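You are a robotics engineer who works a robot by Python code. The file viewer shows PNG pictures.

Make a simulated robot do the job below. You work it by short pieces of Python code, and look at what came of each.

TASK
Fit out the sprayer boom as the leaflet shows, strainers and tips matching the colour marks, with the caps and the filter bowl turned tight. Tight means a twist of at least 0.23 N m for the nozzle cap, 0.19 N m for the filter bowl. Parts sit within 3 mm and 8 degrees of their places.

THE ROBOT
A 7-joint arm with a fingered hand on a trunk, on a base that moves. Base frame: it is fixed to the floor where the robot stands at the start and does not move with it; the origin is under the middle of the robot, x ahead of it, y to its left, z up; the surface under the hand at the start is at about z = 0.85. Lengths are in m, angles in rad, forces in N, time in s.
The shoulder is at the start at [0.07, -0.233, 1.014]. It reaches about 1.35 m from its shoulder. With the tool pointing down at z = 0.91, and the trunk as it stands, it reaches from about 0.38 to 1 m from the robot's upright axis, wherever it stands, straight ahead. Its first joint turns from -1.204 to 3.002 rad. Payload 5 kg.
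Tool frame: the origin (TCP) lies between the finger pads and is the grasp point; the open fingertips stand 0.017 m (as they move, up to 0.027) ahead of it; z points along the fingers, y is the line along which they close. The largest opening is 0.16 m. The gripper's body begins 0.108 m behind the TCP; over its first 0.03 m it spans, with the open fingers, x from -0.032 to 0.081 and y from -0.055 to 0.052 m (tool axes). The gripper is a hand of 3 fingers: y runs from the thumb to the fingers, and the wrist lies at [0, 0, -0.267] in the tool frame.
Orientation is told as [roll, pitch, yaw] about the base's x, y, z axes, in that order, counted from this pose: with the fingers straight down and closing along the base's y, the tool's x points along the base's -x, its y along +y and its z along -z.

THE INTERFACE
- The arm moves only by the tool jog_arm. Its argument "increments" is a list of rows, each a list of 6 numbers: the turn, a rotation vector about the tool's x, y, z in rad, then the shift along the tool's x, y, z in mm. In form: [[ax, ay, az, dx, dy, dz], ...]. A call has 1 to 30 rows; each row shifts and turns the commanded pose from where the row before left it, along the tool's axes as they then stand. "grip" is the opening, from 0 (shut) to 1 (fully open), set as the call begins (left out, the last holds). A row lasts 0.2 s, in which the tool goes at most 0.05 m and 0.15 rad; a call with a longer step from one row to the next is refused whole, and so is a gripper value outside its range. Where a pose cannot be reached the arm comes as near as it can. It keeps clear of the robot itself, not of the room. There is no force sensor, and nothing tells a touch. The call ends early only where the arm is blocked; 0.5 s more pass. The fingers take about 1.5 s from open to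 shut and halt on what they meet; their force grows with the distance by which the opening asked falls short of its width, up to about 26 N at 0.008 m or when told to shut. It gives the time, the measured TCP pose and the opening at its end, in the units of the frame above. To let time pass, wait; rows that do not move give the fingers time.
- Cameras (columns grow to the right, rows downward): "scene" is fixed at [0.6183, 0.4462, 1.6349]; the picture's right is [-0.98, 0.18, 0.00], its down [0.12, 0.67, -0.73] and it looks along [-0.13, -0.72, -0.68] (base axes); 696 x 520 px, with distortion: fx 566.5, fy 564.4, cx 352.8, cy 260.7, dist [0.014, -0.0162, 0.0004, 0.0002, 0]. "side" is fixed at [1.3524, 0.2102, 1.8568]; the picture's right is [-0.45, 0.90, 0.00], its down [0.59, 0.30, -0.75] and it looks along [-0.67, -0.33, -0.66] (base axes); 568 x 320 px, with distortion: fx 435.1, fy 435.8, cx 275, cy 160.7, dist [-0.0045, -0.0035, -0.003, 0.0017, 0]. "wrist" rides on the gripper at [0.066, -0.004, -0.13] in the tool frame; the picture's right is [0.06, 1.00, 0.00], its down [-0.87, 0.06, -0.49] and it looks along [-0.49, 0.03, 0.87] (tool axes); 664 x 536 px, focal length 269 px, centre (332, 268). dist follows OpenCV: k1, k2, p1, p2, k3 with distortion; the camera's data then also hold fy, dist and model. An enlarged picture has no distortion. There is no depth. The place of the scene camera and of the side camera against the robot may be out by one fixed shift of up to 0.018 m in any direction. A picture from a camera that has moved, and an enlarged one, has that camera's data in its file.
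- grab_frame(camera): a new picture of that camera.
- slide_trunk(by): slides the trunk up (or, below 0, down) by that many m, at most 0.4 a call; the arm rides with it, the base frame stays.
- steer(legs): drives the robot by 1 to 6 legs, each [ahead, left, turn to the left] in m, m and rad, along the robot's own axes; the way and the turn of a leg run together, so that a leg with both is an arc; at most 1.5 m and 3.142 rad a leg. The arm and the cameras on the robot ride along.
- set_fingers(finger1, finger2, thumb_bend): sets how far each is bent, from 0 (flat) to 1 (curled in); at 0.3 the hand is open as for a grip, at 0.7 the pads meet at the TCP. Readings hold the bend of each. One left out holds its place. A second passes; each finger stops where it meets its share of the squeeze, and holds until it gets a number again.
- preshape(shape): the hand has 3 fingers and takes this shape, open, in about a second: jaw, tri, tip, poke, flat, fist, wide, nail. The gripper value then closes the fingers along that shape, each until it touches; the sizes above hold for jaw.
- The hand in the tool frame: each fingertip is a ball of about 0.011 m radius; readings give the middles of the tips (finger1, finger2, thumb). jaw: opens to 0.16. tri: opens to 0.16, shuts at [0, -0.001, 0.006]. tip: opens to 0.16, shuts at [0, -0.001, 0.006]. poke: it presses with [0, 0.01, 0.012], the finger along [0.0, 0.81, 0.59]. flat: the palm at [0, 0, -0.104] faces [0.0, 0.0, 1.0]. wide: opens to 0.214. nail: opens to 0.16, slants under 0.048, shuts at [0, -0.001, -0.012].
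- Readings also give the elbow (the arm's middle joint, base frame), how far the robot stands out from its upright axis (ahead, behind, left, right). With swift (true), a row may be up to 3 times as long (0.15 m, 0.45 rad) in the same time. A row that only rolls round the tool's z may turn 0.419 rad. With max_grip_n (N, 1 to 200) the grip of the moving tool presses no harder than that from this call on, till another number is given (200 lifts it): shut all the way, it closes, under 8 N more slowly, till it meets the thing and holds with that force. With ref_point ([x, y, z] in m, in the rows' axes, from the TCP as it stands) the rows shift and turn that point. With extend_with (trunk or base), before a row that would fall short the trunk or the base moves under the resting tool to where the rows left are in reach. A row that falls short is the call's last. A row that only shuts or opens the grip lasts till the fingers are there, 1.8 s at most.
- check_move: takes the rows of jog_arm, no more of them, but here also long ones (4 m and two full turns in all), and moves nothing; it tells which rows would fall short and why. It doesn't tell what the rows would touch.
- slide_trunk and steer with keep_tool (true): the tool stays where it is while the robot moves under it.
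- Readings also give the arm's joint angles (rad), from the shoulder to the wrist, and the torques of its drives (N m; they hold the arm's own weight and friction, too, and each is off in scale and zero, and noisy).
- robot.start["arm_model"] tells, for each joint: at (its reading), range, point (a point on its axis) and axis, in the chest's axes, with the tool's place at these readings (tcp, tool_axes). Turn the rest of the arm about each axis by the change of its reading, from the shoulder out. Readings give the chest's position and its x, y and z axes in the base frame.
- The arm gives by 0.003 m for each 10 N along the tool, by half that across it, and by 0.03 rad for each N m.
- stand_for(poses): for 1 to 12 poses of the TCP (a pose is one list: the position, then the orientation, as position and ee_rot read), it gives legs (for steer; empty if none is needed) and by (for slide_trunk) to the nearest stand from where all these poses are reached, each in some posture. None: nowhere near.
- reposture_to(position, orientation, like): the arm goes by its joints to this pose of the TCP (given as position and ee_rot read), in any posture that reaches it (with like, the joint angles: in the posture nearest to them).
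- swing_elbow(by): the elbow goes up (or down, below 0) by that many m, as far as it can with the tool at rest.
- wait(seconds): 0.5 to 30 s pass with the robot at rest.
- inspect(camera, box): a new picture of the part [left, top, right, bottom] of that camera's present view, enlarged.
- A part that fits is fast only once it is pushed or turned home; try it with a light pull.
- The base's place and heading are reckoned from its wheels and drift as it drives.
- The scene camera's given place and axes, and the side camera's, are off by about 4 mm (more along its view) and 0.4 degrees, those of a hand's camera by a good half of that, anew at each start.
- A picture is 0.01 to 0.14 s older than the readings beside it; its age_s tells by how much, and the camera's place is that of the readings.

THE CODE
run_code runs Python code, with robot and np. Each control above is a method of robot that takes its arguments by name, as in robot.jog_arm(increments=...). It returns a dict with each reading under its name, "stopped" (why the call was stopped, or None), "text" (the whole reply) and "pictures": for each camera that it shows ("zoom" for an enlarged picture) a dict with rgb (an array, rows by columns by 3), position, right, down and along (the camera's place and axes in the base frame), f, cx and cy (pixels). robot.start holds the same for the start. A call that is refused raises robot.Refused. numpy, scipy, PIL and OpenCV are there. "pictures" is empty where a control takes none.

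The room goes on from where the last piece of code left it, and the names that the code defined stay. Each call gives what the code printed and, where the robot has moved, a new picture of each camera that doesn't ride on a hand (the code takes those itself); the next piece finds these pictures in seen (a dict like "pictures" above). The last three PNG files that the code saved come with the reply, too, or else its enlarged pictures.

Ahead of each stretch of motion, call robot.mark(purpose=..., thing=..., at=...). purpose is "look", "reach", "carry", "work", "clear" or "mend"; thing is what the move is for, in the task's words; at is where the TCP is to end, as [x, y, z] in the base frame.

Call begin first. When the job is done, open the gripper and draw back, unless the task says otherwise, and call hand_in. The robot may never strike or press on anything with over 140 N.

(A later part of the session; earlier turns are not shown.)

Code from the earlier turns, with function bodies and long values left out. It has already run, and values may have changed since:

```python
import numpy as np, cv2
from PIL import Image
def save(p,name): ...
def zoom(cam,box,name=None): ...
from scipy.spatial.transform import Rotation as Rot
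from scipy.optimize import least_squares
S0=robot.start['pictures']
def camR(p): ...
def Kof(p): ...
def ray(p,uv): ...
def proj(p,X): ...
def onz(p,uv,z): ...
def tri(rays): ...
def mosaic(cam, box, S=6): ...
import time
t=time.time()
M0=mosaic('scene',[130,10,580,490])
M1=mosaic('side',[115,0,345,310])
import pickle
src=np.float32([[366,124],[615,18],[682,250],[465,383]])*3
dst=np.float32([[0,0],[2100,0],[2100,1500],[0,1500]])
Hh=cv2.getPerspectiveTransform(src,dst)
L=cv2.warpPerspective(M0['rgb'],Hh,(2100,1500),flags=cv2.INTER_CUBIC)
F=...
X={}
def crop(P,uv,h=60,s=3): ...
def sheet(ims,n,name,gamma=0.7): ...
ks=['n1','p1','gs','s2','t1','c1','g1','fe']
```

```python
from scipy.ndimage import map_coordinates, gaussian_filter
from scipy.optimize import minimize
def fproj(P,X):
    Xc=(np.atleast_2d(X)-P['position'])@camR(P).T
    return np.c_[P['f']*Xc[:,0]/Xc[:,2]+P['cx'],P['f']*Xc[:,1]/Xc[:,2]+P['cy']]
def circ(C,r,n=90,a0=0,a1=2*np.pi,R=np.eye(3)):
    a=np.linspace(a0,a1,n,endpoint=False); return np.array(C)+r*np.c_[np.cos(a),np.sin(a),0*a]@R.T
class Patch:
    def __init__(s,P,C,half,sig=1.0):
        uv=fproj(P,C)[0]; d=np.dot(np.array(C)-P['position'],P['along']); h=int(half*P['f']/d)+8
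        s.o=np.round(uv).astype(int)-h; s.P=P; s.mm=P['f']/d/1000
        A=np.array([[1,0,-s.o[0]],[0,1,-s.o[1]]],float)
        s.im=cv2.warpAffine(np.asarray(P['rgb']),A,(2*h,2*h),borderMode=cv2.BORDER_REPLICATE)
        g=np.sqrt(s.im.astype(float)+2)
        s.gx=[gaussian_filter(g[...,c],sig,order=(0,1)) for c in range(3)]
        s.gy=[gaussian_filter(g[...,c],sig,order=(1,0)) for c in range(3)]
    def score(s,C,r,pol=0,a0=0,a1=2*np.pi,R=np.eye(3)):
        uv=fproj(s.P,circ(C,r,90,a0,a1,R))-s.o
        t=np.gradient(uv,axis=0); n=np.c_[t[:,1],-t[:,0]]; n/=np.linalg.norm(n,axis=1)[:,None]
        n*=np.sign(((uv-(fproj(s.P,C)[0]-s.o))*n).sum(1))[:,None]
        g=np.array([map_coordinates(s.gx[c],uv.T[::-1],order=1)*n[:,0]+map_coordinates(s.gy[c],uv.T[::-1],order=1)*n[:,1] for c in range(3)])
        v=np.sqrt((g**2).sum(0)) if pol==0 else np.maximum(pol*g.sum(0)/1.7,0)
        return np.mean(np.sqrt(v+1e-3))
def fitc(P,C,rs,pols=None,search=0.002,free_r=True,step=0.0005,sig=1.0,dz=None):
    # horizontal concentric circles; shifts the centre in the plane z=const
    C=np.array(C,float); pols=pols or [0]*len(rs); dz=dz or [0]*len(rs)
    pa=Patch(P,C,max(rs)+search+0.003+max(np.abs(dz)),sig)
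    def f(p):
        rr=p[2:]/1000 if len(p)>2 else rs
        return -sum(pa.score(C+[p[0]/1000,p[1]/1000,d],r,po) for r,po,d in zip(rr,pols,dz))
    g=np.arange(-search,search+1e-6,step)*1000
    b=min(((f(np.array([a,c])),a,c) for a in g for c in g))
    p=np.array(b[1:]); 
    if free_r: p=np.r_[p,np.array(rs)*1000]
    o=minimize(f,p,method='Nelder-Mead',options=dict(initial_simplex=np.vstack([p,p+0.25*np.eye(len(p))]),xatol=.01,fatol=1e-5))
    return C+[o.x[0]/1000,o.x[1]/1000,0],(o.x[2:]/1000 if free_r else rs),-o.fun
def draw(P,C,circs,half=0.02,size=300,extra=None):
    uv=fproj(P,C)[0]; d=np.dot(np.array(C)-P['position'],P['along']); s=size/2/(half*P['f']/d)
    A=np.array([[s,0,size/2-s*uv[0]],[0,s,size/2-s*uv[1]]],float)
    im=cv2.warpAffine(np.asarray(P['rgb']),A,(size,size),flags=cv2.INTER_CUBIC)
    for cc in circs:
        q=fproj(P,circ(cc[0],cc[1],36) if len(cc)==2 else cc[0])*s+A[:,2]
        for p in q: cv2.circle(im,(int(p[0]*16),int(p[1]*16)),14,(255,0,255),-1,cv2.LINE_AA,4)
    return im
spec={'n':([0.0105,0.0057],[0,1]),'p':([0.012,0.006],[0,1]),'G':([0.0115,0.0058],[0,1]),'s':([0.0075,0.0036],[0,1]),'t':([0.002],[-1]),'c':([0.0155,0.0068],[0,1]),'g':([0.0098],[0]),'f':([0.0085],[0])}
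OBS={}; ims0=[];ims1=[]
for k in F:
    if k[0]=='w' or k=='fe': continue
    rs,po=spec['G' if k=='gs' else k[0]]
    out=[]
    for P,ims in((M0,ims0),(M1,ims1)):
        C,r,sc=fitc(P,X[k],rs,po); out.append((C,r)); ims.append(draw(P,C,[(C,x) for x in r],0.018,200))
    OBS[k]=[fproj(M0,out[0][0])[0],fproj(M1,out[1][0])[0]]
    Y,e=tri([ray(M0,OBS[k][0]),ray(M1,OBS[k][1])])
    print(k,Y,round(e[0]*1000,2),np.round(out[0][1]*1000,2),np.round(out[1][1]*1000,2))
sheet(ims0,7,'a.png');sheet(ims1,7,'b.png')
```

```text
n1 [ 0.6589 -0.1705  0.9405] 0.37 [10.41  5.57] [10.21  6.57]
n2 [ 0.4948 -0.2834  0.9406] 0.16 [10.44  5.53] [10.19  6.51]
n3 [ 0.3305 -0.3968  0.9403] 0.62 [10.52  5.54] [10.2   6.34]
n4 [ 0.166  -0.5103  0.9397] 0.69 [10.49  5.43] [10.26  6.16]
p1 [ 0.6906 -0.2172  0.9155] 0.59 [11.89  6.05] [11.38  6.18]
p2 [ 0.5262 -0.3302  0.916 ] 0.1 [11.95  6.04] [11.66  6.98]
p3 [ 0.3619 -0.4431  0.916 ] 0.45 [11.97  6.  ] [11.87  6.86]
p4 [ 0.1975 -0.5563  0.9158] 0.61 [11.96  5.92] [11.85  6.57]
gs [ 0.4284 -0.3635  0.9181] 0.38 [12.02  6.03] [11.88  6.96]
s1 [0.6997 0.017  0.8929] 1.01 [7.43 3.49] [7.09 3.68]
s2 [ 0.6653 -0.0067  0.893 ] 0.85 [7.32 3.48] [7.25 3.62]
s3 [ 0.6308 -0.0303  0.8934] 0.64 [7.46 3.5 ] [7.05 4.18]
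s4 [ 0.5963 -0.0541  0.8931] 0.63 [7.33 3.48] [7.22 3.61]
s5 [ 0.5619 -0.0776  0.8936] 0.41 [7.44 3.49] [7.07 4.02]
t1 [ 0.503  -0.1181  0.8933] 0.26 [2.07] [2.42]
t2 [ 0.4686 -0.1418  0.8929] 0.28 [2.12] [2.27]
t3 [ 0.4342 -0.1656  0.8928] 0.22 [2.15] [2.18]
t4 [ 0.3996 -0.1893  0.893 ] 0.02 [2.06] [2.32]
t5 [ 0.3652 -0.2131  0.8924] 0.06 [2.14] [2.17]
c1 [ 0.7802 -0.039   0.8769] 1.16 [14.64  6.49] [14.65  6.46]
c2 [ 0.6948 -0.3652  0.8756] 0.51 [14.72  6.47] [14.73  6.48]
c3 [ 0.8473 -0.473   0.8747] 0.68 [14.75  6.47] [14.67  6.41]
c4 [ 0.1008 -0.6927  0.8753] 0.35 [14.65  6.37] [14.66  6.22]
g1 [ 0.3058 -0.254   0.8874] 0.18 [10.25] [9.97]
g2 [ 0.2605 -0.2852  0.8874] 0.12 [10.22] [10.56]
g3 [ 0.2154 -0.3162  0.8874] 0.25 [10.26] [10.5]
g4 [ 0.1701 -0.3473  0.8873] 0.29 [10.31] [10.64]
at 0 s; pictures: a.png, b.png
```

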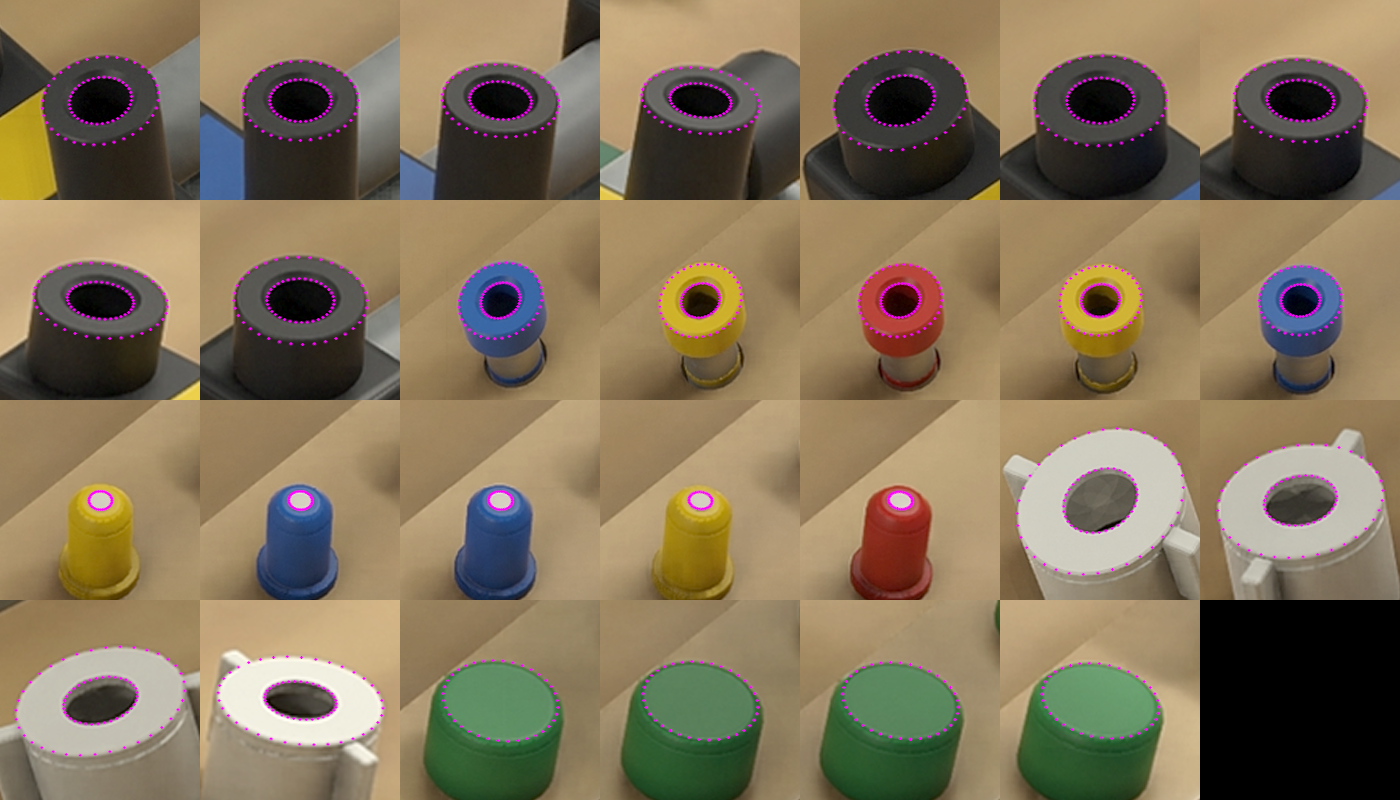

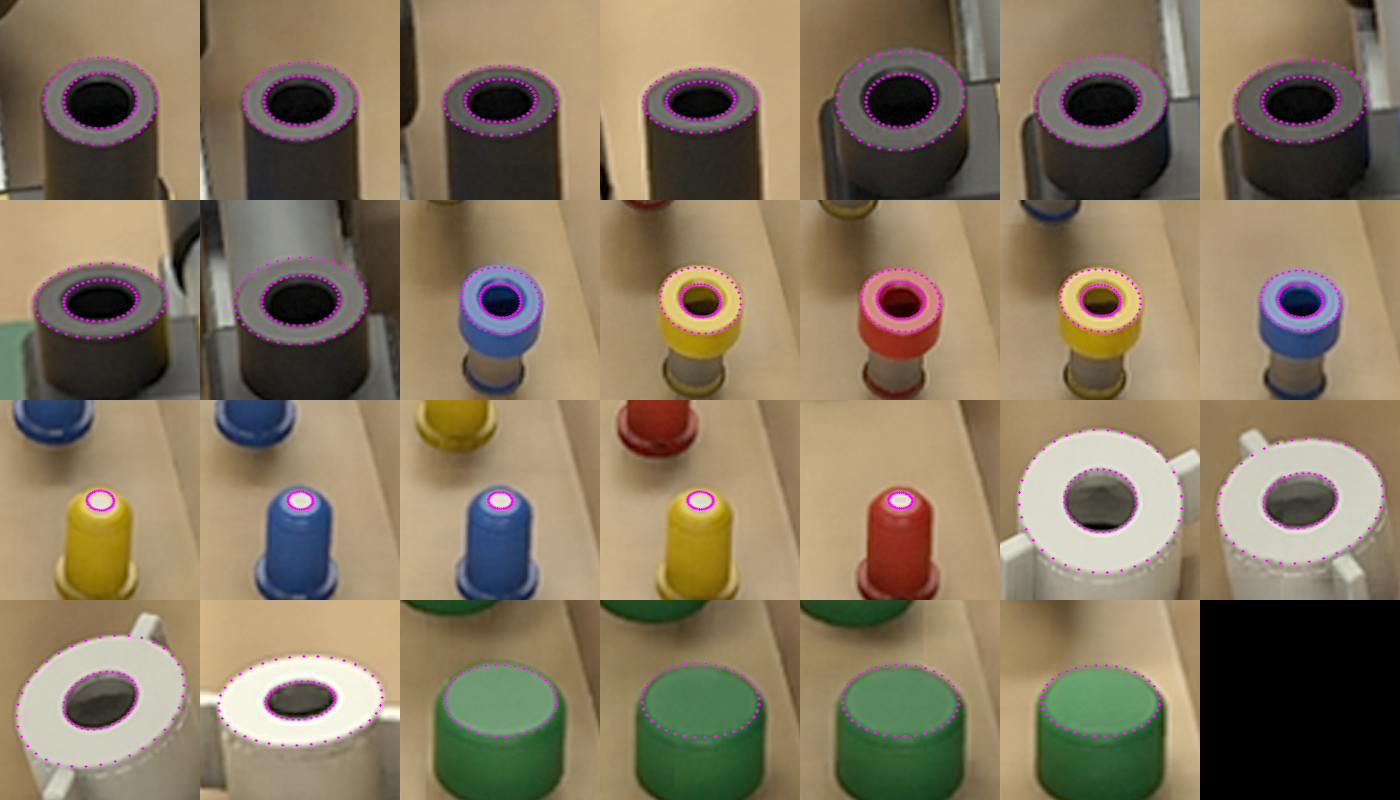

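```python
X={k:tri([ray(M0,OBS[k][0]),ray(M1,OBS[k][1])])[0] for k in OBS}
W0=robot.grab_frame(camera='wrist')['pictures']['wrist']
def zoom_at(cam,Pfull,C,S=6,name=None):
    H,W=Pfull['rgb'].shape[:2]; uv=proj(Pfull,C); tw,th=W/S,H/S
    x=int(np.clip(uv[0]-tw/2,0,W-tw-1)); y=int(np.clip(uv[1]-th/2,0,H-th-1))
    return zoom(cam,[x,y,x+int(tw),y+int(th)],name)
ims=[];ZW={}
for k in ['n3','p3','gs','n2','c2','c3','t5','t2','g1','s5','s2']:
    print(k,proj(W0,X[k]))
    ZW[k]=zoom_at('wrist',W0,X[k]); ims.append(draw(ZW[k],X[k],[(X[k],0.006)],0.04,300))
sheet(ims,4,'a.png')
print({k:v for k,v in ZW['n3'].items() if k!='rgb'})
print(robot.start['position'],robot.start['ee_rot'])
```

```text
n3 [583.8036  55.6253]
p3 [514.2795  90.5006]
gs [555.3209 156.403 ]
n2 [602.2228 215.5149]
c2 [473.1287 303.1354]
c3 [402.0137 356.8987]
t5 [678.6386 108.4636]
t2 [676.7825 193.5911]
g1 [675.4971  47.6607]
s5 [675.6051 253.1879]
s2 [673.5916 305.518 ]
{'position': array([ 0.4016, -0.6539,  1.2907]), 'right': array([-0.062 ,  0.9981,  0.0011]), 'down': array([0.87  , 0.0535, 0.4901]), 'along': array([ 0.4892,  0.0314, -0.8717]), 'f': 1621.9, 'cx': -1179.6, 'cy': 1553.8, 'age_s': 0.02}
[0.4663, -0.6522, 1.1604] [0.002, 0.002, 0.001]
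at 0 s; pictures: a.png
```

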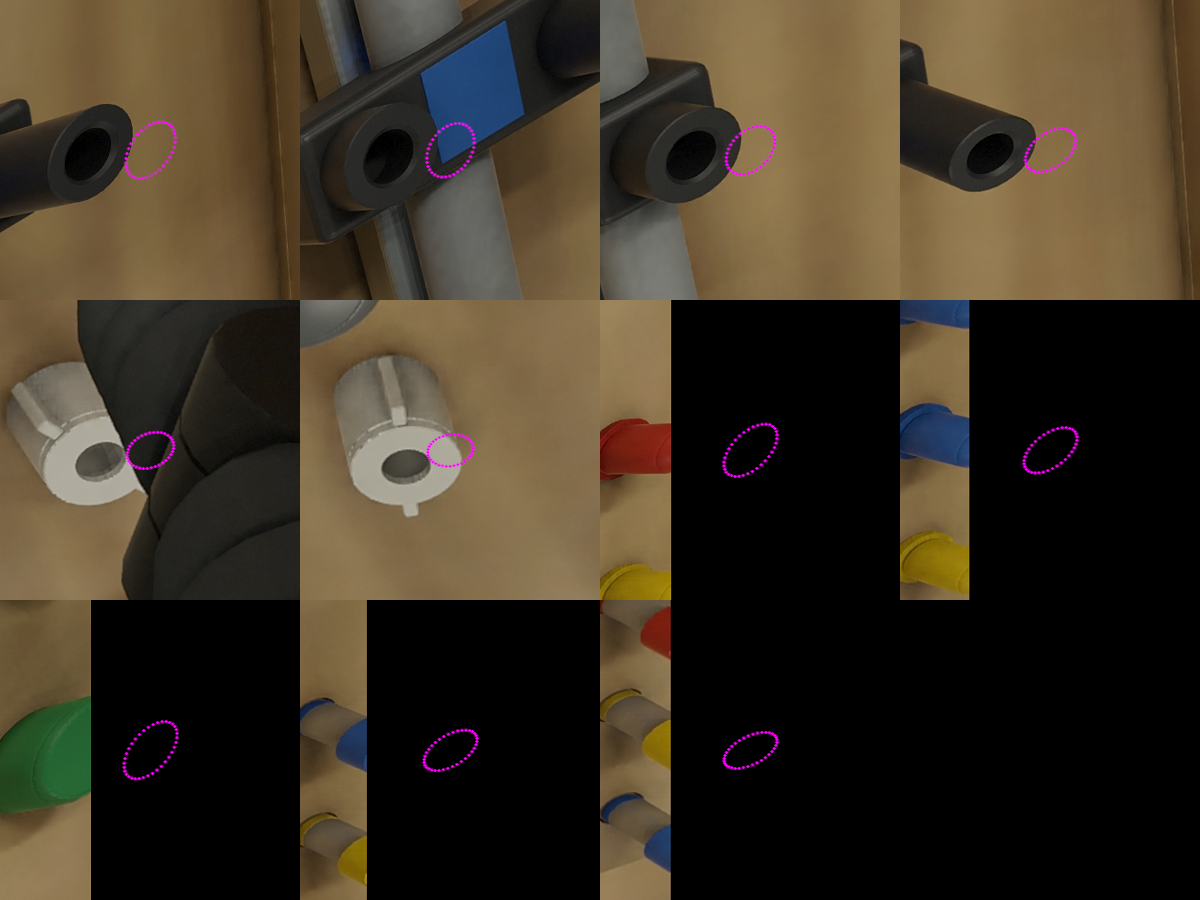

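```python
spec={'n':([0.0104,0.0056],[0,1]),'p':([0.012,0.006],[0,1]),'G':([0.012,0.006],[0,1]),'s':([0.0074,0.0035],[0,1]),'t':([0.0021],[-1]),'c':([0.0147,0.0065],[0,1]),'g':([0.01025],[0]),'f':([0.0085],[0])}
def sp(k): return spec['G' if k=='gs' else k[0]]
guess={'n3':(88,155),'p3':(80,156),'gs':(92,156),'n2':(90,153),'c2':(100,162),'c3':(105,167)}
WO=[];ims=[]
for k,g in guess.items():
    P=ZW[k]; d=np.dot(X[k]-P['position'],P['along']); s=150/(0.04*P['f']/d)
    uv=fproj(P,X[k])[0]+(np.array(g)-150)/s
    C,r,sc=fitc(P,onz(P,uv,X[k][2]),*sp(k)); print(k,(C-X[k])*1000,r*1000)
    ims.append(draw(P,C,[(C,x) for x in r],0.02,220)); WO.append((k,P,fproj(P,C)[0]))
def eeR(rpy): return Rot.from_euler('xyz',rpy).as_matrix()@np.diag([-1.,1,-1])
def pose(r): return np.array(r['position'],float),eeR(r['ee_rot'])
p0,R0=pose(robot.start)
print(R0.T@(W0['position']-p0), camR(W0)@R0)
def ball(P,C,r):
    v=np.array(C)-P['position']; v/=np.linalg.norm(v); a=np.cross(v,[0,0,1.]);a/=np.linalg.norm(a); b=np.cross(v,a)
    return circ(C,r,36,R=np.c_[a,b,v])
tips=[p0+R0@np.array(t) for t in robot.start['fingertips']]
for P in (M0,M1):
    for t in tips: ims.append(draw(P,t,[(ball(P,t,0.011),)],0.04,220))
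sheet(ims,6,'a.png',0.55)
```

```text
n3 [  1.8719 -16.197    0.    ] [10.7129  5.6594]
p3 [  2.3853 -15.706    0.    ] [12.0379  6.1565]
gs [  2.2419 -15.0222  -0.    ] [12.046   6.1517]
n2 [  1.9758 -15.3175   0.    ] [10.5631  5.6421]
c2 [  4.5388 -12.1655  -0.    ] [14.7956  6.5272]
c3 [  6.8177 -10.7333   0.    ] [14.7908  6.5231]
[ 0.065  -0.0014 -0.1302] [[ 0.061   0.9982  0.001 ]
 [-0.8691  0.0536 -0.4917]
 [-0.491   0.0292  0.8708]]
at 0 s; pictures: a.png
```

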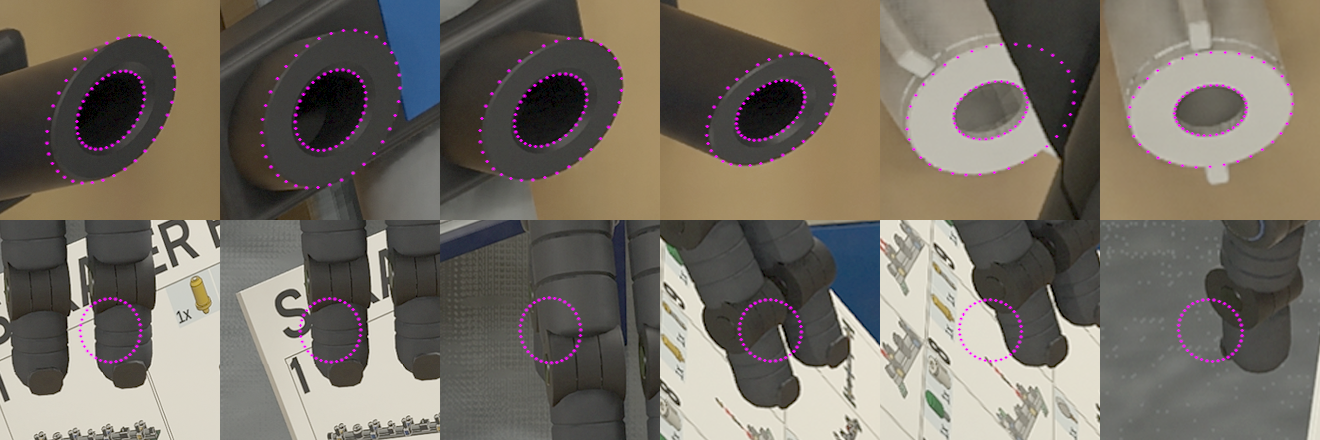

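```python
# feature models: list of (r,dz,pol)
FM={'n':[(0.0104,-0.0002,0),(0.0067,0,0),(0.0055,-0.0012,1)],
    'p':[(0.0119,-0.0002,0),(0.0072,0,0),(0.006,-0.0012,1)],
    's':[(0.0074,-0.0002,0),(0.0045,0,0),(0.0035,-0.001,1)],
    't':[(0.0021,0,-1)],'c':[(0.0147,0,0),(0.0065,0,1)],'g':[(0.01025,0,0)]}
def fm(k): return FM['p' if k=='gs' else k[0]]
def fitf(P,C,m,search=0.002,step=0.0005,sig=1.0,free_r=False):
    return fitc(P,C,[a[0] for a in m],[a[2] for a in m],search,free_r,step,sig,[a[1] for a in m])
def nrm(P,C):
    q=camR(P)@(np.array(C)-P['position']); return q[:2]/q[2]
BO=[] # (view,key,normalised uv,sigma in m at the object)
VIEWS={'scene':dict(p=M0['position'],R=camR(M0)),'side':dict(p=M1['position'],R=camR(M1))}
for k in OBS:
    for n,P in (('scene',M0),('side',M1)):
        C,r,sc=fitf(P,X[k]+[0,0,0.0004],fm(k),0.0015); BO.append((n,k,nrm(P,C),0.00025 if k[0]!='g' else 0.0004))
VIEWS['w0']=dict(p=W0['position'],R=camR(W0),tool=pose(robot.start))
for k,P,uv in WO:
    C,r,sc=fitf(P,onz(P,uv,X[k][2]),fm(k),0.0015); BO.append(('w0',k,nrm(P,C),0.00025))
FIX=[]
for n,P,t,off in (('scene',M0,tips[0],(13,28)),('scene',M0,tips[1],(10,28)),('side',M1,tips[0],(48,7)),('side',M1,tips[1],(46,7)),('side',M1,tips[2],(46,12))):
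    d=np.dot(t-P['position'],P['along']); FIX.append((n,t,nrm(P,t)+np.array(off)/2750/d,0.0015))
groups=[['n1','n2','n3','n4'],['p1','p2','p3','p4'],['s1','s2','s3','s4','s5'],['t1','t2','t3','t4','t5'],['g1','g2','g3','g4'],['c1','c2','c3','c4']]
def BA(verbose=True):
    global XW,CAL
    keys=sorted({o[1] for o in BO}); wv=[v for v in VIEWS if v not in('scene','side')]
    x0=np.r_[np.zeros(21+6*len(wv)),np.concatenate([XW.get(k,X.get(k)) for k in keys])*1000]
    def unpack(x):
        cams={}
        for i,n in enumerate(('scene','side')):
            q=x[3+6*i:9+6*i]/1000; cams[n]=(VIEWS[n]['p']+x[:3]/1000+q[:3],VIEWS[n]['R']@Rot.from_rotvec(q[3:]).as_matrix().T)
        h=x[15:21]/1000
        for i,n in enumerate(wv):
            q=x[21+6*i:27+6*i]/1000; V=VIEWS[n]
            cams[n]=(V['p']+V['R'].T@h[:3]+q[:3],Rot.from_rotvec(h[3:]).as_matrix()@V['R']@Rot.from_rotvec(q[3:]).as_matrix().T)
        return cams,dict(zip(keys,x[21+6*len(wv):].reshape(-1,3)/1000))
    def res(x):
        cams,Y=unpack(x); r=[]
        for n,k,uv,s in BO:
            q=cams[n][1]@(Y[k]-cams[n][0]); r.append((q[:2]/q[2]-uv)*q[2]/s)
        for n,t,uv,s in FIX:
            q=cams[n][1]@(t-cams[n][0]); r.append((q[:2]/q[2]-uv)*q[2]/s)
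        r+= [x[:3]/12,x[3:6]/4,x[6:9]/5,x[9:12]/4,x[12:15]/5,x[15:18]/1.5,x[18:21]/3]
        for i in range(len(wv)): r+=[x[21+6*i:24+6*i]/0.8,x[24+6*i:27+6*i]/3]
        for g in groups:
            A=np.array([Y[k] for k in g]); r.append((A[:,2]-A[:,2].mean())/0.0002)
            if g[0][0] in 'np': r.append((np.diff(A[:,:2],2,axis=0)/0.0002).ravel())
        return np.concatenate(r)
    o=least_squares(res,x0); cams,XW=unpack(o.x); CAL=dict(cams=cams,h=o.x[15:21]/1000,x=o.x)
    if verbose:
        print('cost',o.cost,len(o.fun),'shift',o.x[:3],'scene',o.x[3:9],'side',o.x[9:15],'hand',o.x[15:21])
        for i,n in enumerate(wv[-6:]): j=wv.index(n); print(n,o.x[21+6*j:27+6*j])
        rr=o.fun[:2*len(BO)].reshape(-1,2)
        for b,e in zip(BO,rr):
            if np.abs(e).max()>2.5: print('  off',b[0],b[1],e)
XW={}; BA()
for k in XW: print(k,XW[k])
print(np.linalg.norm(XW['n1']-XW['n4'])/3,np.linalg.norm(XW['s1']-XW['s5'])/4)
r=robot.check_move(increments=[[0,0,-0.6,-150,600,150]]); print(r)
```

```text
cost 7.2843888874549885 191 shift [  0.7277 -14.2862   1.7966] scene [-0.9462  0.6836  2.7858  0.6161  0.3024  3.546 ] side [ 1.0264 -2.2709 -2.5862 -0.5773  0.7498  1.3068] hand [-1.4196 -0.4236 -0.583  -0.6382  1.7365 -0.0192]
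w0 [-0.1609 -0.4147  0.085  -1.5407  0.5446 -0.8669]
c1 [ 0.7821 -0.0558  0.8765]
c2 [ 0.6975 -0.3821  0.8765]
c3 [ 0.8506 -0.4887  0.8765]
c4 [ 0.1028 -0.7114  0.8765]
g1 [ 0.3058 -0.2732  0.8863]
g2 [ 0.2603 -0.3045  0.8864]
g3 [ 0.2151 -0.3358  0.8864]
g4 [ 0.1697 -0.3671  0.8864]
gs [ 0.4299 -0.3819  0.9187]
n1 [ 0.6609 -0.1881  0.9408]
n2 [ 0.4963 -0.3019  0.9407]
n3 [ 0.3316 -0.4157  0.9408]
n4 [ 0.167  -0.5294  0.9407]
p1 [ 0.6928 -0.2345  0.9167]
p2 [ 0.5281 -0.3482  0.9167]
p3 [ 0.3635 -0.4618  0.9167]
p4 [ 0.1989 -0.5755  0.9167]
s1 [ 0.701  -0.0001  0.8927]
s2 [ 0.6665 -0.024   0.8927]
s3 [ 0.6319 -0.0478  0.8927]
s4 [ 0.5973 -0.0718  0.8927]
s5 [ 0.5627 -0.0956  0.8927]
t1 [ 0.5034 -0.1366  0.8916]
t2 [ 0.469  -0.1604  0.8915]
t3 [ 0.4344 -0.1842  0.8915]
t4 [ 0.3998 -0.2082  0.8915]
t5 [ 0.3654 -0.232   0.8915]
0.20010177856778835 0.04204380277897085
{'stopped': None, 'text': 'would fall short: row 1 (row 1: joint 2, 5 at its end (1 is at the shoulder); short by 0.07 m and 0.07 rad; another posture of the arm reaches the last pose; with extend_with the robot looks for a place from which the rows are in reach)\nfingertips at the last pose, as now bent (base frame): [[0.552, 0.016, 1.005], [0.576, 0.032, 1.005], [0.667, -0.126, 1.007]]', 'would fall short': 'row 1 (row 1: joint 2, 5 at its end (1 is at the shoulder); short by 0.07 m and 0.07 rad; another posture of the arm reaches the last pose; with extend_with the robot looks for a place from which the rows are in reach)', 'fingertips at the last pose, as now bent (base frame)': [[0.552, 0.016, 1.005], [0.576, 0.032, 1.005], [0.667, -0.126, 1.007]], 'pictures': {}}
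at 0 s; pictures: scene, side
```

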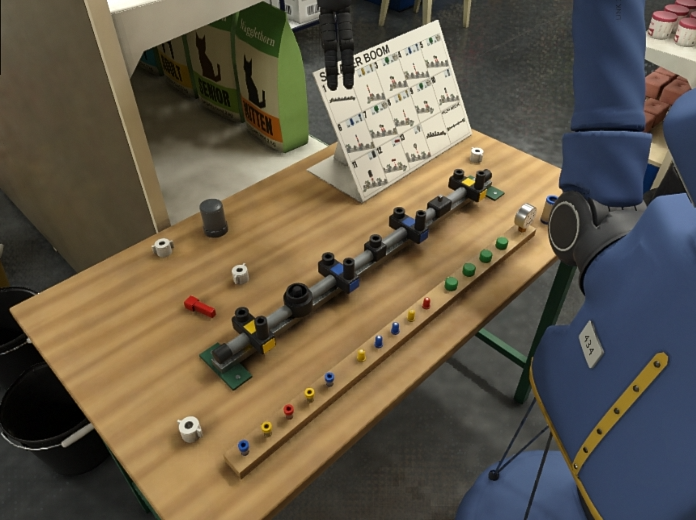

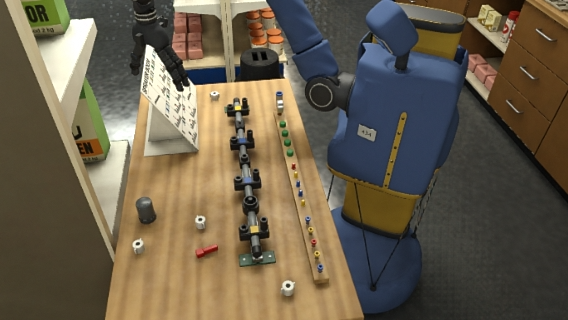

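```python
AM=robot.start['arm_model']; q0=np.array(AM['at']); QR=np.array(AM['range']); AP=np.array(AM['point']); AA=np.array(AM['axis']); AA/=np.linalg.norm(AA,axis=1)[:,None]
TR=np.array(AM['tool_axes']).T; u_,_,v_=np.linalg.svd(TR); TR=u_@v_
def rodr(a,t):
    K=np.array([[0,-a[2],a[1]],[a[2],0,-a[0]],[-a[1],a[0],0]]); return np.eye(3)+np.sin(t)*K+(1-np.cos(t))*K@K
def FK(q,chest,CR=np.eye(3),full=False):
    R=np.eye(3);t=np.zeros(3);P=[];A=[]
    for i in range(7):
        P.append(R@AP[i]+t);A.append(R@AA[i])
        Ri=rodr(AA[i],q[i]-q0[i]); t=t+R@(AP[i]-Ri@AP[i]); R=R@Ri
    p=CR@(R@np.array(AM['tcp'])+t)+chest
    if full: return p,CR@R@TR,np.array(P)@CR.T+chest,np.array(A)@CR.T
    return p,CR@R@TR
mid=QR.mean(1); half=(QR[:,1]-QR[:,0])/2
def IK(p,R,chest,qs,w=0.02):
    def f(q):
        a,b=FK(q,chest); return np.r_[(a-p)*10,Rot.from_matrix(b@R.T).as_rotvec()*3,w*((q-mid)/half)[:6]**3]
    o=least_squares(f,np.clip(qs,QR[:,0]+1e-3,QR[:,1]-1e-3),bounds=(QR[:,0],QR[:,1])); return o.x,np.linalg.norm(o.fun[:6])
def Ry(yaw): return eeR([0,0,yaw])
U=XW['n1']-XW['n4'];U[2]=0;U/=np.linalg.norm(U); V=np.array([-U[1],U[0],0]); YB=np.arctan2(U[1],U[0]); print(YB,np.degrees(YB))
T={k:XW[k] for k in ['s1','s5','t1','t4','g1','g2','g4','n1','n2','n3','n4','p4','c1','c3','c4']}
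T['fe']=np.array([0.033,-0.449,0.90]);T['gauge']=np.array([0.115,-0.405,0.91]);T['bowl']=np.array([0.745,-0.54,0.9])
rng=np.random.default_rng(0)
for h in [0,0.2,0.35,0.5]:
    print('trunk',h)
    for k,p in T.items():
        best=[]
        for qs in [q0,np.array([0.3,0.8,0,1.5,-0.5,0,0]),np.array([0.5,1.5,-0.5,1.8,-1,0.5,0])]:
            q,e=IK(p+[0,0,0.03],Ry(YB),np.array([0,0,1.014+h]),qs); m=np.minimum(q-QR[:,0],QR[:,1]-q)[:6].min()
            best.append((e>0.01,-m,q,e))
        b=min(best,key=lambda a:a[:2]); print('  ',k,np.round(b[2],2),'margin %.2f err %.3f'%(-b[1],b[3]),np.round(FK(b[2],np.array([0,0,1.014+h]),full=True)[2][3],2))
```

```text
0.60480223860205 34.65261571196166
trunk 0
   s1 [ 2.35  0.3  -2.1   1.83 -1.12  0.65  0.88] margin 0.35 err 0.000 [ 0.47 -0.36  1.39]
   s5 [ 2.44  0.56 -2.02  2.21 -1.16  0.6   1.01] margin 0.30 err 0.000 [ 0.4  -0.49  1.38]
   t1 [ 2.47  0.67 -1.98  2.36 -1.19  0.61  1.06] margin 0.15 err 0.000 [ 0.37 -0.55  1.37]
   t4 [-0.15  2.57  0.58  2.51 -0.74  0.73  1.04] margin 0.00 err 0.267 [ 0.17 -0.51  1.49]
   g1 [ 0.07  2.57  0.28  2.51 -0.73  0.91  0.8 ] margin 0.00 err 0.931 [ 0.07 -0.52  1.5 ]
   g2 [ 0.22  2.57  0.09  2.51 -0.77  0.98  0.61] margin 0.00 err 1.183 [ 0.   -0.53  1.49]
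   g4 [ 0.62  2.57 -0.35  2.51 -1.08  1.06  0.05] margin 0.00 err 1.434 [-0.17 -0.54  1.41]
   n1 [ 2.52  0.59 -2.21  1.98 -1.23  0.68  0.65] margin 0.23 err 0.000 [ 0.37 -0.51  1.4 ]
   n2 [-0.2   2.36  0.61  2.34 -1.13  0.73  0.66] margin 0.18 err 0.000 [ 0.18 -0.61  1.42]
   n3 [ 0.4   2.57 -0.11  2.51 -0.89  0.84  0.37] margin 0.00 err 0.131 [-0.08 -0.54  1.46]
   n4 [ 0.89  2.57 -0.5   2.51 -1.39  0.86 -0.26] margin 0.00 err 0.179 [-0.27 -0.55  1.33]
   p4 [ 0.83  2.53 -0.59  2.49 -1.31  0.72 -0.25] margin 0.03 err 0.000 [-0.24 -0.57  1.34]
   c1 [ 2.3   0.32 -2.19  1.67 -1.15  0.65  0.68] margin 0.32 err 0.000 [ 0.49 -0.37  1.36]
   c3 [ 2.32  0.67 -2.47  1.36 -1.34  0.63 -0.11] margin 0.10 err 0.000 [ 0.42 -0.56  1.31]
   c4 [ 1.    2.57 -0.96  2.27 -1.45  0.53 -0.72] margin 0.00 err 0.000 [-0.3  -0.56  1.28]
   fe [ 0.99  2.57 -0.71  2.51 -1.47  0.94 -0.42] margin 0.00 err 1.355 [-0.3  -0.55  1.29]
   gauge [ 0.93  2.57 -0.44  2.51 -1.47  1.09 -0.29] margin 0.00 err 1.245 [-0.28 -0.55  1.32]
   bowl [-0.51  2.43  0.33  1.63 -1.14  0.71 -0.02] margin 0.13 err 0.000 [ 0.31 -0.58  1.38]
trunk 0.2
   s1 [ 2.05  0.32 -2.09  1.89 -1.09  0.33  0.93] margin 0.38 err 0.000 [ 0.56 -0.37  1.45]
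   s5 [ 2.1   0.54 -2.07  2.28 -1.12  0.21  1.07] margin 0.23 err 0.000 [ 0.51 -0.48  1.46]
   t1 [ 2.13  0.63 -2.07  2.43 -1.13  0.17  1.13] margin 0.08 err 0.000 [ 0.48 -0.53  1.45]
   t4 [-0.71  2.57  0.61  2.51 -0.8   0.26  1.04] margin 0.00 err 0.559 [ 0.41 -0.51  1.56]
   g1 [-0.56  2.57  0.21  2.51 -0.59  0.35  0.79] margin 0.00 err 1.226 [ 0.35 -0.53  1.6 ]
   g2 [-0.47  2.57 -0.06  2.51 -0.47  0.38  0.59] margin 0.00 err 1.486 [ 0.31 -0.53  1.62]
   g4 [-0.27  2.57 -0.8   2.51 -0.17  0.41  0.03] margin 0.00 err 1.741 [ 0.22 -0.55  1.65]
   n1 [ 2.18  0.66 -2.15  2.08 -1.18  0.33  0.75] margin 0.29 err 0.000 [ 0.46 -0.54  1.47]
   n2 [ 2.32  1.   -2.18  2.45 -1.3   0.28  0.76] margin 0.06 err 0.000 [ 0.32 -0.68  1.43]
   n3 [-0.1   2.57 -0.35  2.51 -0.51  0.41  0.36] margin 0.00 err 0.628 [ 0.15 -0.54  1.68]
   n4 [ 0.43  2.57 -1.06  2.51 -0.67  0.42 -0.28] margin 0.00 err 0.676 [-0.1  -0.56  1.64]
   p4 [ 0.25  2.57 -1.06  2.51 -0.5   0.27 -0.24] margin 0.00 err 0.274 [-0.03 -0.56  1.66]
   c1 [ 2.    0.36 -2.13  1.72 -1.12  0.34  0.72] margin 0.35 err 0.000 [ 0.56 -0.39  1.42]
   c3 [ 2.01  0.81 -2.25  1.42 -1.26  0.35 -0.04] margin 0.20 err 0.000 [ 0.45 -0.61  1.37]
   c4 [ 0.82  2.48 -1.41  2.34 -0.93  0.18 -0.63] margin 0.09 err 0.000 [-0.24 -0.6   1.51]
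   fe [ 1.36  2.57 -1.44  2.51 -1.47  0.42 -0.65] margin 0.00 err 1.401 [-0.37 -0.56  1.32]
   gauge [ 0.12  2.57 -1.23  2.51 -0.3   0.48 -0.34] margin 0.00 err 1.686 [ 0.02 -0.56  1.67]
   bowl [-0.76  2.32  0.38  1.71 -0.98  0.45  0.09] margin 0.25 err 0.000 [ 0.36 -0.63  1.48]
trunk 0.35
   s1 [ 1.8   0.31 -2.08  1.83 -1.09  0.11  0.88] margin 0.38 err 0.000 [ 0.6  -0.37  1.47]
   s5 [ 1.82  0.52 -2.1   2.21 -1.11 -0.06  1.02] margin 0.30 err 0.000 [ 0.56 -0.48  1.47]
   t1 [ 1.82  0.6  -2.13  2.36 -1.13 -0.13  1.06] margin 0.16 err 0.000 [ 0.54 -0.52  1.47]
   t4 [-1.11  2.57  0.62  2.51 -0.83 -0.2   1.04] margin 0.00 err 0.246 [ 0.51 -0.51  1.56]
   g1 [ 1.97  0.86 -2.57  2.51 -0.91 -0.18  0.79] margin 0.00 err 0.835 [ 0.43 -0.64  1.49]
   g2 [ 1.95  1.1  -2.57  2.51 -1.   -0.17  0.6 ] margin 0.00 err 1.060 [ 0.33 -0.72  1.44]
   g4 [-0.84  2.34 -0.56  2.51 -0.01 -0.19  0.03] margin 0.00 err 1.266 [ 0.37 -0.65  1.59]
   n1 [ 1.91  0.67 -2.12  2.05 -1.15  0.08  0.72] margin 0.32 err 0.000 [ 0.51 -0.55  1.5 ]
   n2 [ 1.95  1.01 -2.16  2.41 -1.24 -0.06  0.73] margin 0.10 err 0.000 [ 0.38 -0.69  1.47]
   n3 [-0.59  2.57 -0.38  2.51 -0.21 -0.04  0.35] margin 0.00 err 0.456 [ 0.36 -0.54  1.73]
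   n4 [-0.29  2.41 -1.14  2.51 -0.01 -0.04 -0.29] margin 0.00 err 0.500 [ 0.2  -0.63  1.74]
   p4 [-0.17  2.33 -1.09  2.51 -0.19 -0.16 -0.24] margin 0.00 err 0.049 [ 0.14 -0.66  1.72]
   c1 [ 1.76  0.36 -2.09  1.66 -1.11  0.14  0.67] margin 0.36 err 0.000 [ 0.6  -0.4   1.45]
   c3 [ 1.72  0.83 -2.09  1.36 -1.2   0.19 -0.06] margin 0.27 err 0.000 [ 0.47 -0.62  1.41]
   c4 [ 0.2   2.24 -1.54  2.28 -0.23 -0.03 -0.58] margin 0.24 err 0.000 [ 0.   -0.69  1.68]
   fe [ 0.23  2.18 -1.85  2.51  0.   -0.13 -0.76] margin 0.00 err 1.002 [-0.01 -0.71  1.65]
   gauge [-0.42  2.2  -1.1   2.51  0.03 -0.09 -0.35] margin 0.00 err 1.305 [ 0.21 -0.7   1.64]
   bowl [ 1.8   1.05 -2.09  1.62 -1.25  0.1  -0.05] margin 0.22 err 0.000 [ 0.37 -0.7   1.42]
trunk 0.5
   s1 [ 1.54  0.31 -2.04  1.69 -1.09 -0.09  0.76] margin 0.37 err 0.000 [ 0.61 -0.37  1.48]
   s5 [ 1.52  0.52 -2.07  2.06 -1.11 -0.28  0.88] margin 0.36 err 0.000 [ 0.57 -0.48  1.47]
   t1 [ 1.49  0.61 -2.09  2.19 -1.12 -0.37  0.9 ] margin 0.33 err 0.000 [ 0.55 -0.52  1.46]
   t4 [ 1.42  0.78 -2.12  2.38 -1.16 -0.54  0.91] margin 0.13 err 0.000 [ 0.48 -0.6   1.43]
   g1 [ 1.26  1.   -2.09  2.51 -1.18 -0.72  0.8 ] margin 0.01 err 0.000 [ 0.38 -0.68  1.4 ]
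   g2 [ 1.53  0.98 -2.57  2.51 -0.81 -0.76  0.61] margin 0.00 err 0.149 [ 0.4  -0.68  1.47]
   g4 [ 1.4   1.43 -2.57  2.51 -0.65 -0.81  0.04] margin 0.00 err 0.306 [ 0.16 -0.78  1.47]
   n1 [ 1.61  0.66 -2.05  1.93 -1.12 -0.13  0.63] margin 0.34 err 0.000 [ 0.53 -0.55  1.52]
   n2 [ 1.54  1.01 -2.04  2.27 -1.18 -0.32  0.6 ] margin 0.24 err 0.000 [ 0.4  -0.68  1.49]
   n3 [ 1.02  1.46 -1.6   2.47 -1.23 -0.48  0.33] margin 0.04 err 0.000 [ 0.15 -0.78  1.46]
   n4 [ 0.1   1.93 -1.29  2.48 -0.42 -0.49 -0.29] margin 0.03 err 0.000 [ 0.06 -0.77  1.68]
   p4 [ 0.14  1.9  -1.26  2.37 -0.47 -0.39 -0.31] margin 0.15 err 0.000 [ 0.06 -0.77  1.67]
   c1 [ 1.5   0.35 -2.01  1.5  -1.1  -0.04  0.55] margin 0.37 err 0.000 [ 0.6  -0.39  1.46]
   c3 [ 1.43  0.79 -1.91  1.21 -1.12  0.06 -0.16] margin 0.34 err 0.000 [ 0.48 -0.6   1.45]
   c4 [-0.06  1.95 -1.45  2.12 -0.05 -0.17 -0.55] margin 0.39 err 0.000 [ 0.08 -0.76  1.69]
   fe [ 0.28  1.78 -1.96  2.51  0.12 -0.71 -0.77] margin 0.00 err 0.158 [ 0.03 -0.78  1.59]
   gauge [-1.01  1.87 -0.54  2.51 -0.01 -0.71 -0.35] margin 0.00 err 0.433 [ 0.21 -0.77  1.57]
   bowl [ 1.45  1.02 -1.89  1.49 -1.14 -0.03 -0.13] margin 0.32 err 0.000 [ 0.39 -0.69  1.47]
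at 0 s; pictures: none, as the robot has not moved
```

```python
def IKf(p,R,chest,CR,qs,iters=60):
    q=qs.copy()
    for it in range(iters):
        a,b,P,A=FK(q,chest,CR,True)
        e=np.r_[p-a,Rot.from_matrix(R@b.T).as_rotvec()]
        J=np.vstack([np.cross(A,a-P).T,A.T]); Jp=J.T@np.linalg.inv(J@J.T+1e-4*np.eye(6))
        g=-(((q-mid)/half)**7)/half; g[6]=0
        dq=Jp@e+(np.eye(7)-Jp@J)@g*0.4
        n=np.abs(dq).max(); dq*=min(1,0.3/max(n,1e-9)); q=q+dq
        if n<2e-3: break
    a,b=FK(q,chest,CR); return q,np.linalg.norm(a-p)
qA=np.array([-0.3,2.2,0.0,1.9,-0.7,0.3,0]);qB=np.array([1.7,0.7,-2.1,1.9,-1.1,0,0.5])
TT=[T[k] for k in ['s1','t4','g1','g4','n1','n4','c1','c3','c4','fe','gauge']]
def evalstand(bx,by,hd,h,qs,verbose=False):
    CR=Rot.from_euler('z',hd).as_matrix(); ch=np.array([bx,by,1.014+h]); ms=[]
    for p in TT:
        for dz in (0.0,0.12):
            q,e=IKf(p+[0,0,dz],Ry(YB),ch,CR,qs,25); m=np.minimum(q-QR[:,0],QR[:,1]-q)[:6].min()
            m=min(m,abs(q[1]-1.42)-0.05,q[3]-0.35) if e<0.01 else -1
            ms.append(m)
            if verbose: print(p,dz,np.round(q,2),round(m,2),np.round(FK(q,ch,CR,True)[2][3],2))
        if min(ms)<-0.05 and not verbose: break
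    return min(ms)
res=[];t=time.time()
for du in (-0.05,0.05,0.15):
  for dv in (0.1,0.17,0.24):
    b=U*du+V*dv
    for hd in (-0.9,-0.6,-0.3,0,0.3):
      for h in (0.1,0.3,0.48):
        for nm,qs in (('A',qA),('B',qB)):
            res.append((round(evalstand(b[0],b[1],hd,h,qs),2),du,dv,hd,h,nm))
print(time.time()-t)
for r in sorted(res)[::-1][:25]: print(r)
for uv in [(470,125),(520,165),(567,210),(455,110)]: print(onz(S0['side'],uv,0))
```

```text
13.300545692443848
(np.float64(0.06), 0.15, 0.17, -0.3, 0.48, 'B')
(np.float64(0.03), 0.15, 0.24, 0.3, 0.48, 'B')
(np.float64(0.01), 0.05, 0.24, 0.3, 0.48, 'B')
(np.float64(-0.02), 0.15, 0.17, 0, 0.48, 'B')
(np.float64(-0.02), 0.05, 0.17, 0.3, 0.48, 'B')
(np.float64(-0.03), 0.15, 0.24, 0, 0.48, 'B')
(np.float64(-0.03), 0.15, 0.17, 0.3, 0.48, 'B')
(np.float64(-0.03), -0.05, 0.17, 0.3, 0.48, 'B')
(np.float64(-0.04), -0.05, 0.17, 0, 0.48, 'B')
(np.float64(-0.05), 0.15, 0.1, -0.3, 0.48, 'B')
(np.float64(-0.05), 0.15, 0.1, -0.6, 0.48, 'B')
(np.float64(-0.05), 0.05, 0.24, 0, 0.1, 'B')
(np.float64(-0.05), 0.05, 0.17, 0, 0.48, 'B')
(np.float64(-0.06), 0.15, 0.24, 0.3, 0.48, 'A')
(np.float64(-0.06), 0.15, 0.17, -0.3, 0.3, 'B')
(np.float64(-0.06), 0.15, 0.17, -0.6, 0.1, 'B')
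(np.float64(-0.06), 0.15, 0.1, -0.6, 0.3, 'B')
(np.float64(-0.07), 0.15, 0.24, 0, 0.3, 'A')
(np.float64(-0.07), 0.15, 0.24, -0.9, 0.1, 'B')
(np.float64(-0.07), 0.15, 0.17, 0.3, 0.48, 'A')
(np.float64(-0.07), 0.15, 0.1, -0.6, 0.1, 'B')
(np.float64(-0.07), 0.05, 0.17, 0, 0.3, 'A')
(np.float64(-0.07), 0.05, 0.17, 0, 0.1, 'A')
(np.float64(-0.07), 0.05, 0.1, 0.3, 0.48, 'B')
(np.float64(-0.07), 0.05, 0.1, -0.3, 0.48, 'B')
[-1.4723  0.3416  0.    ]
[-1.1736  0.6882 -0.    ]
[-0.8791  0.9558  0.    ]
[-1.6146  0.2154  0.    ]
at 0 s; pictures: none, as the robot has not moved
```

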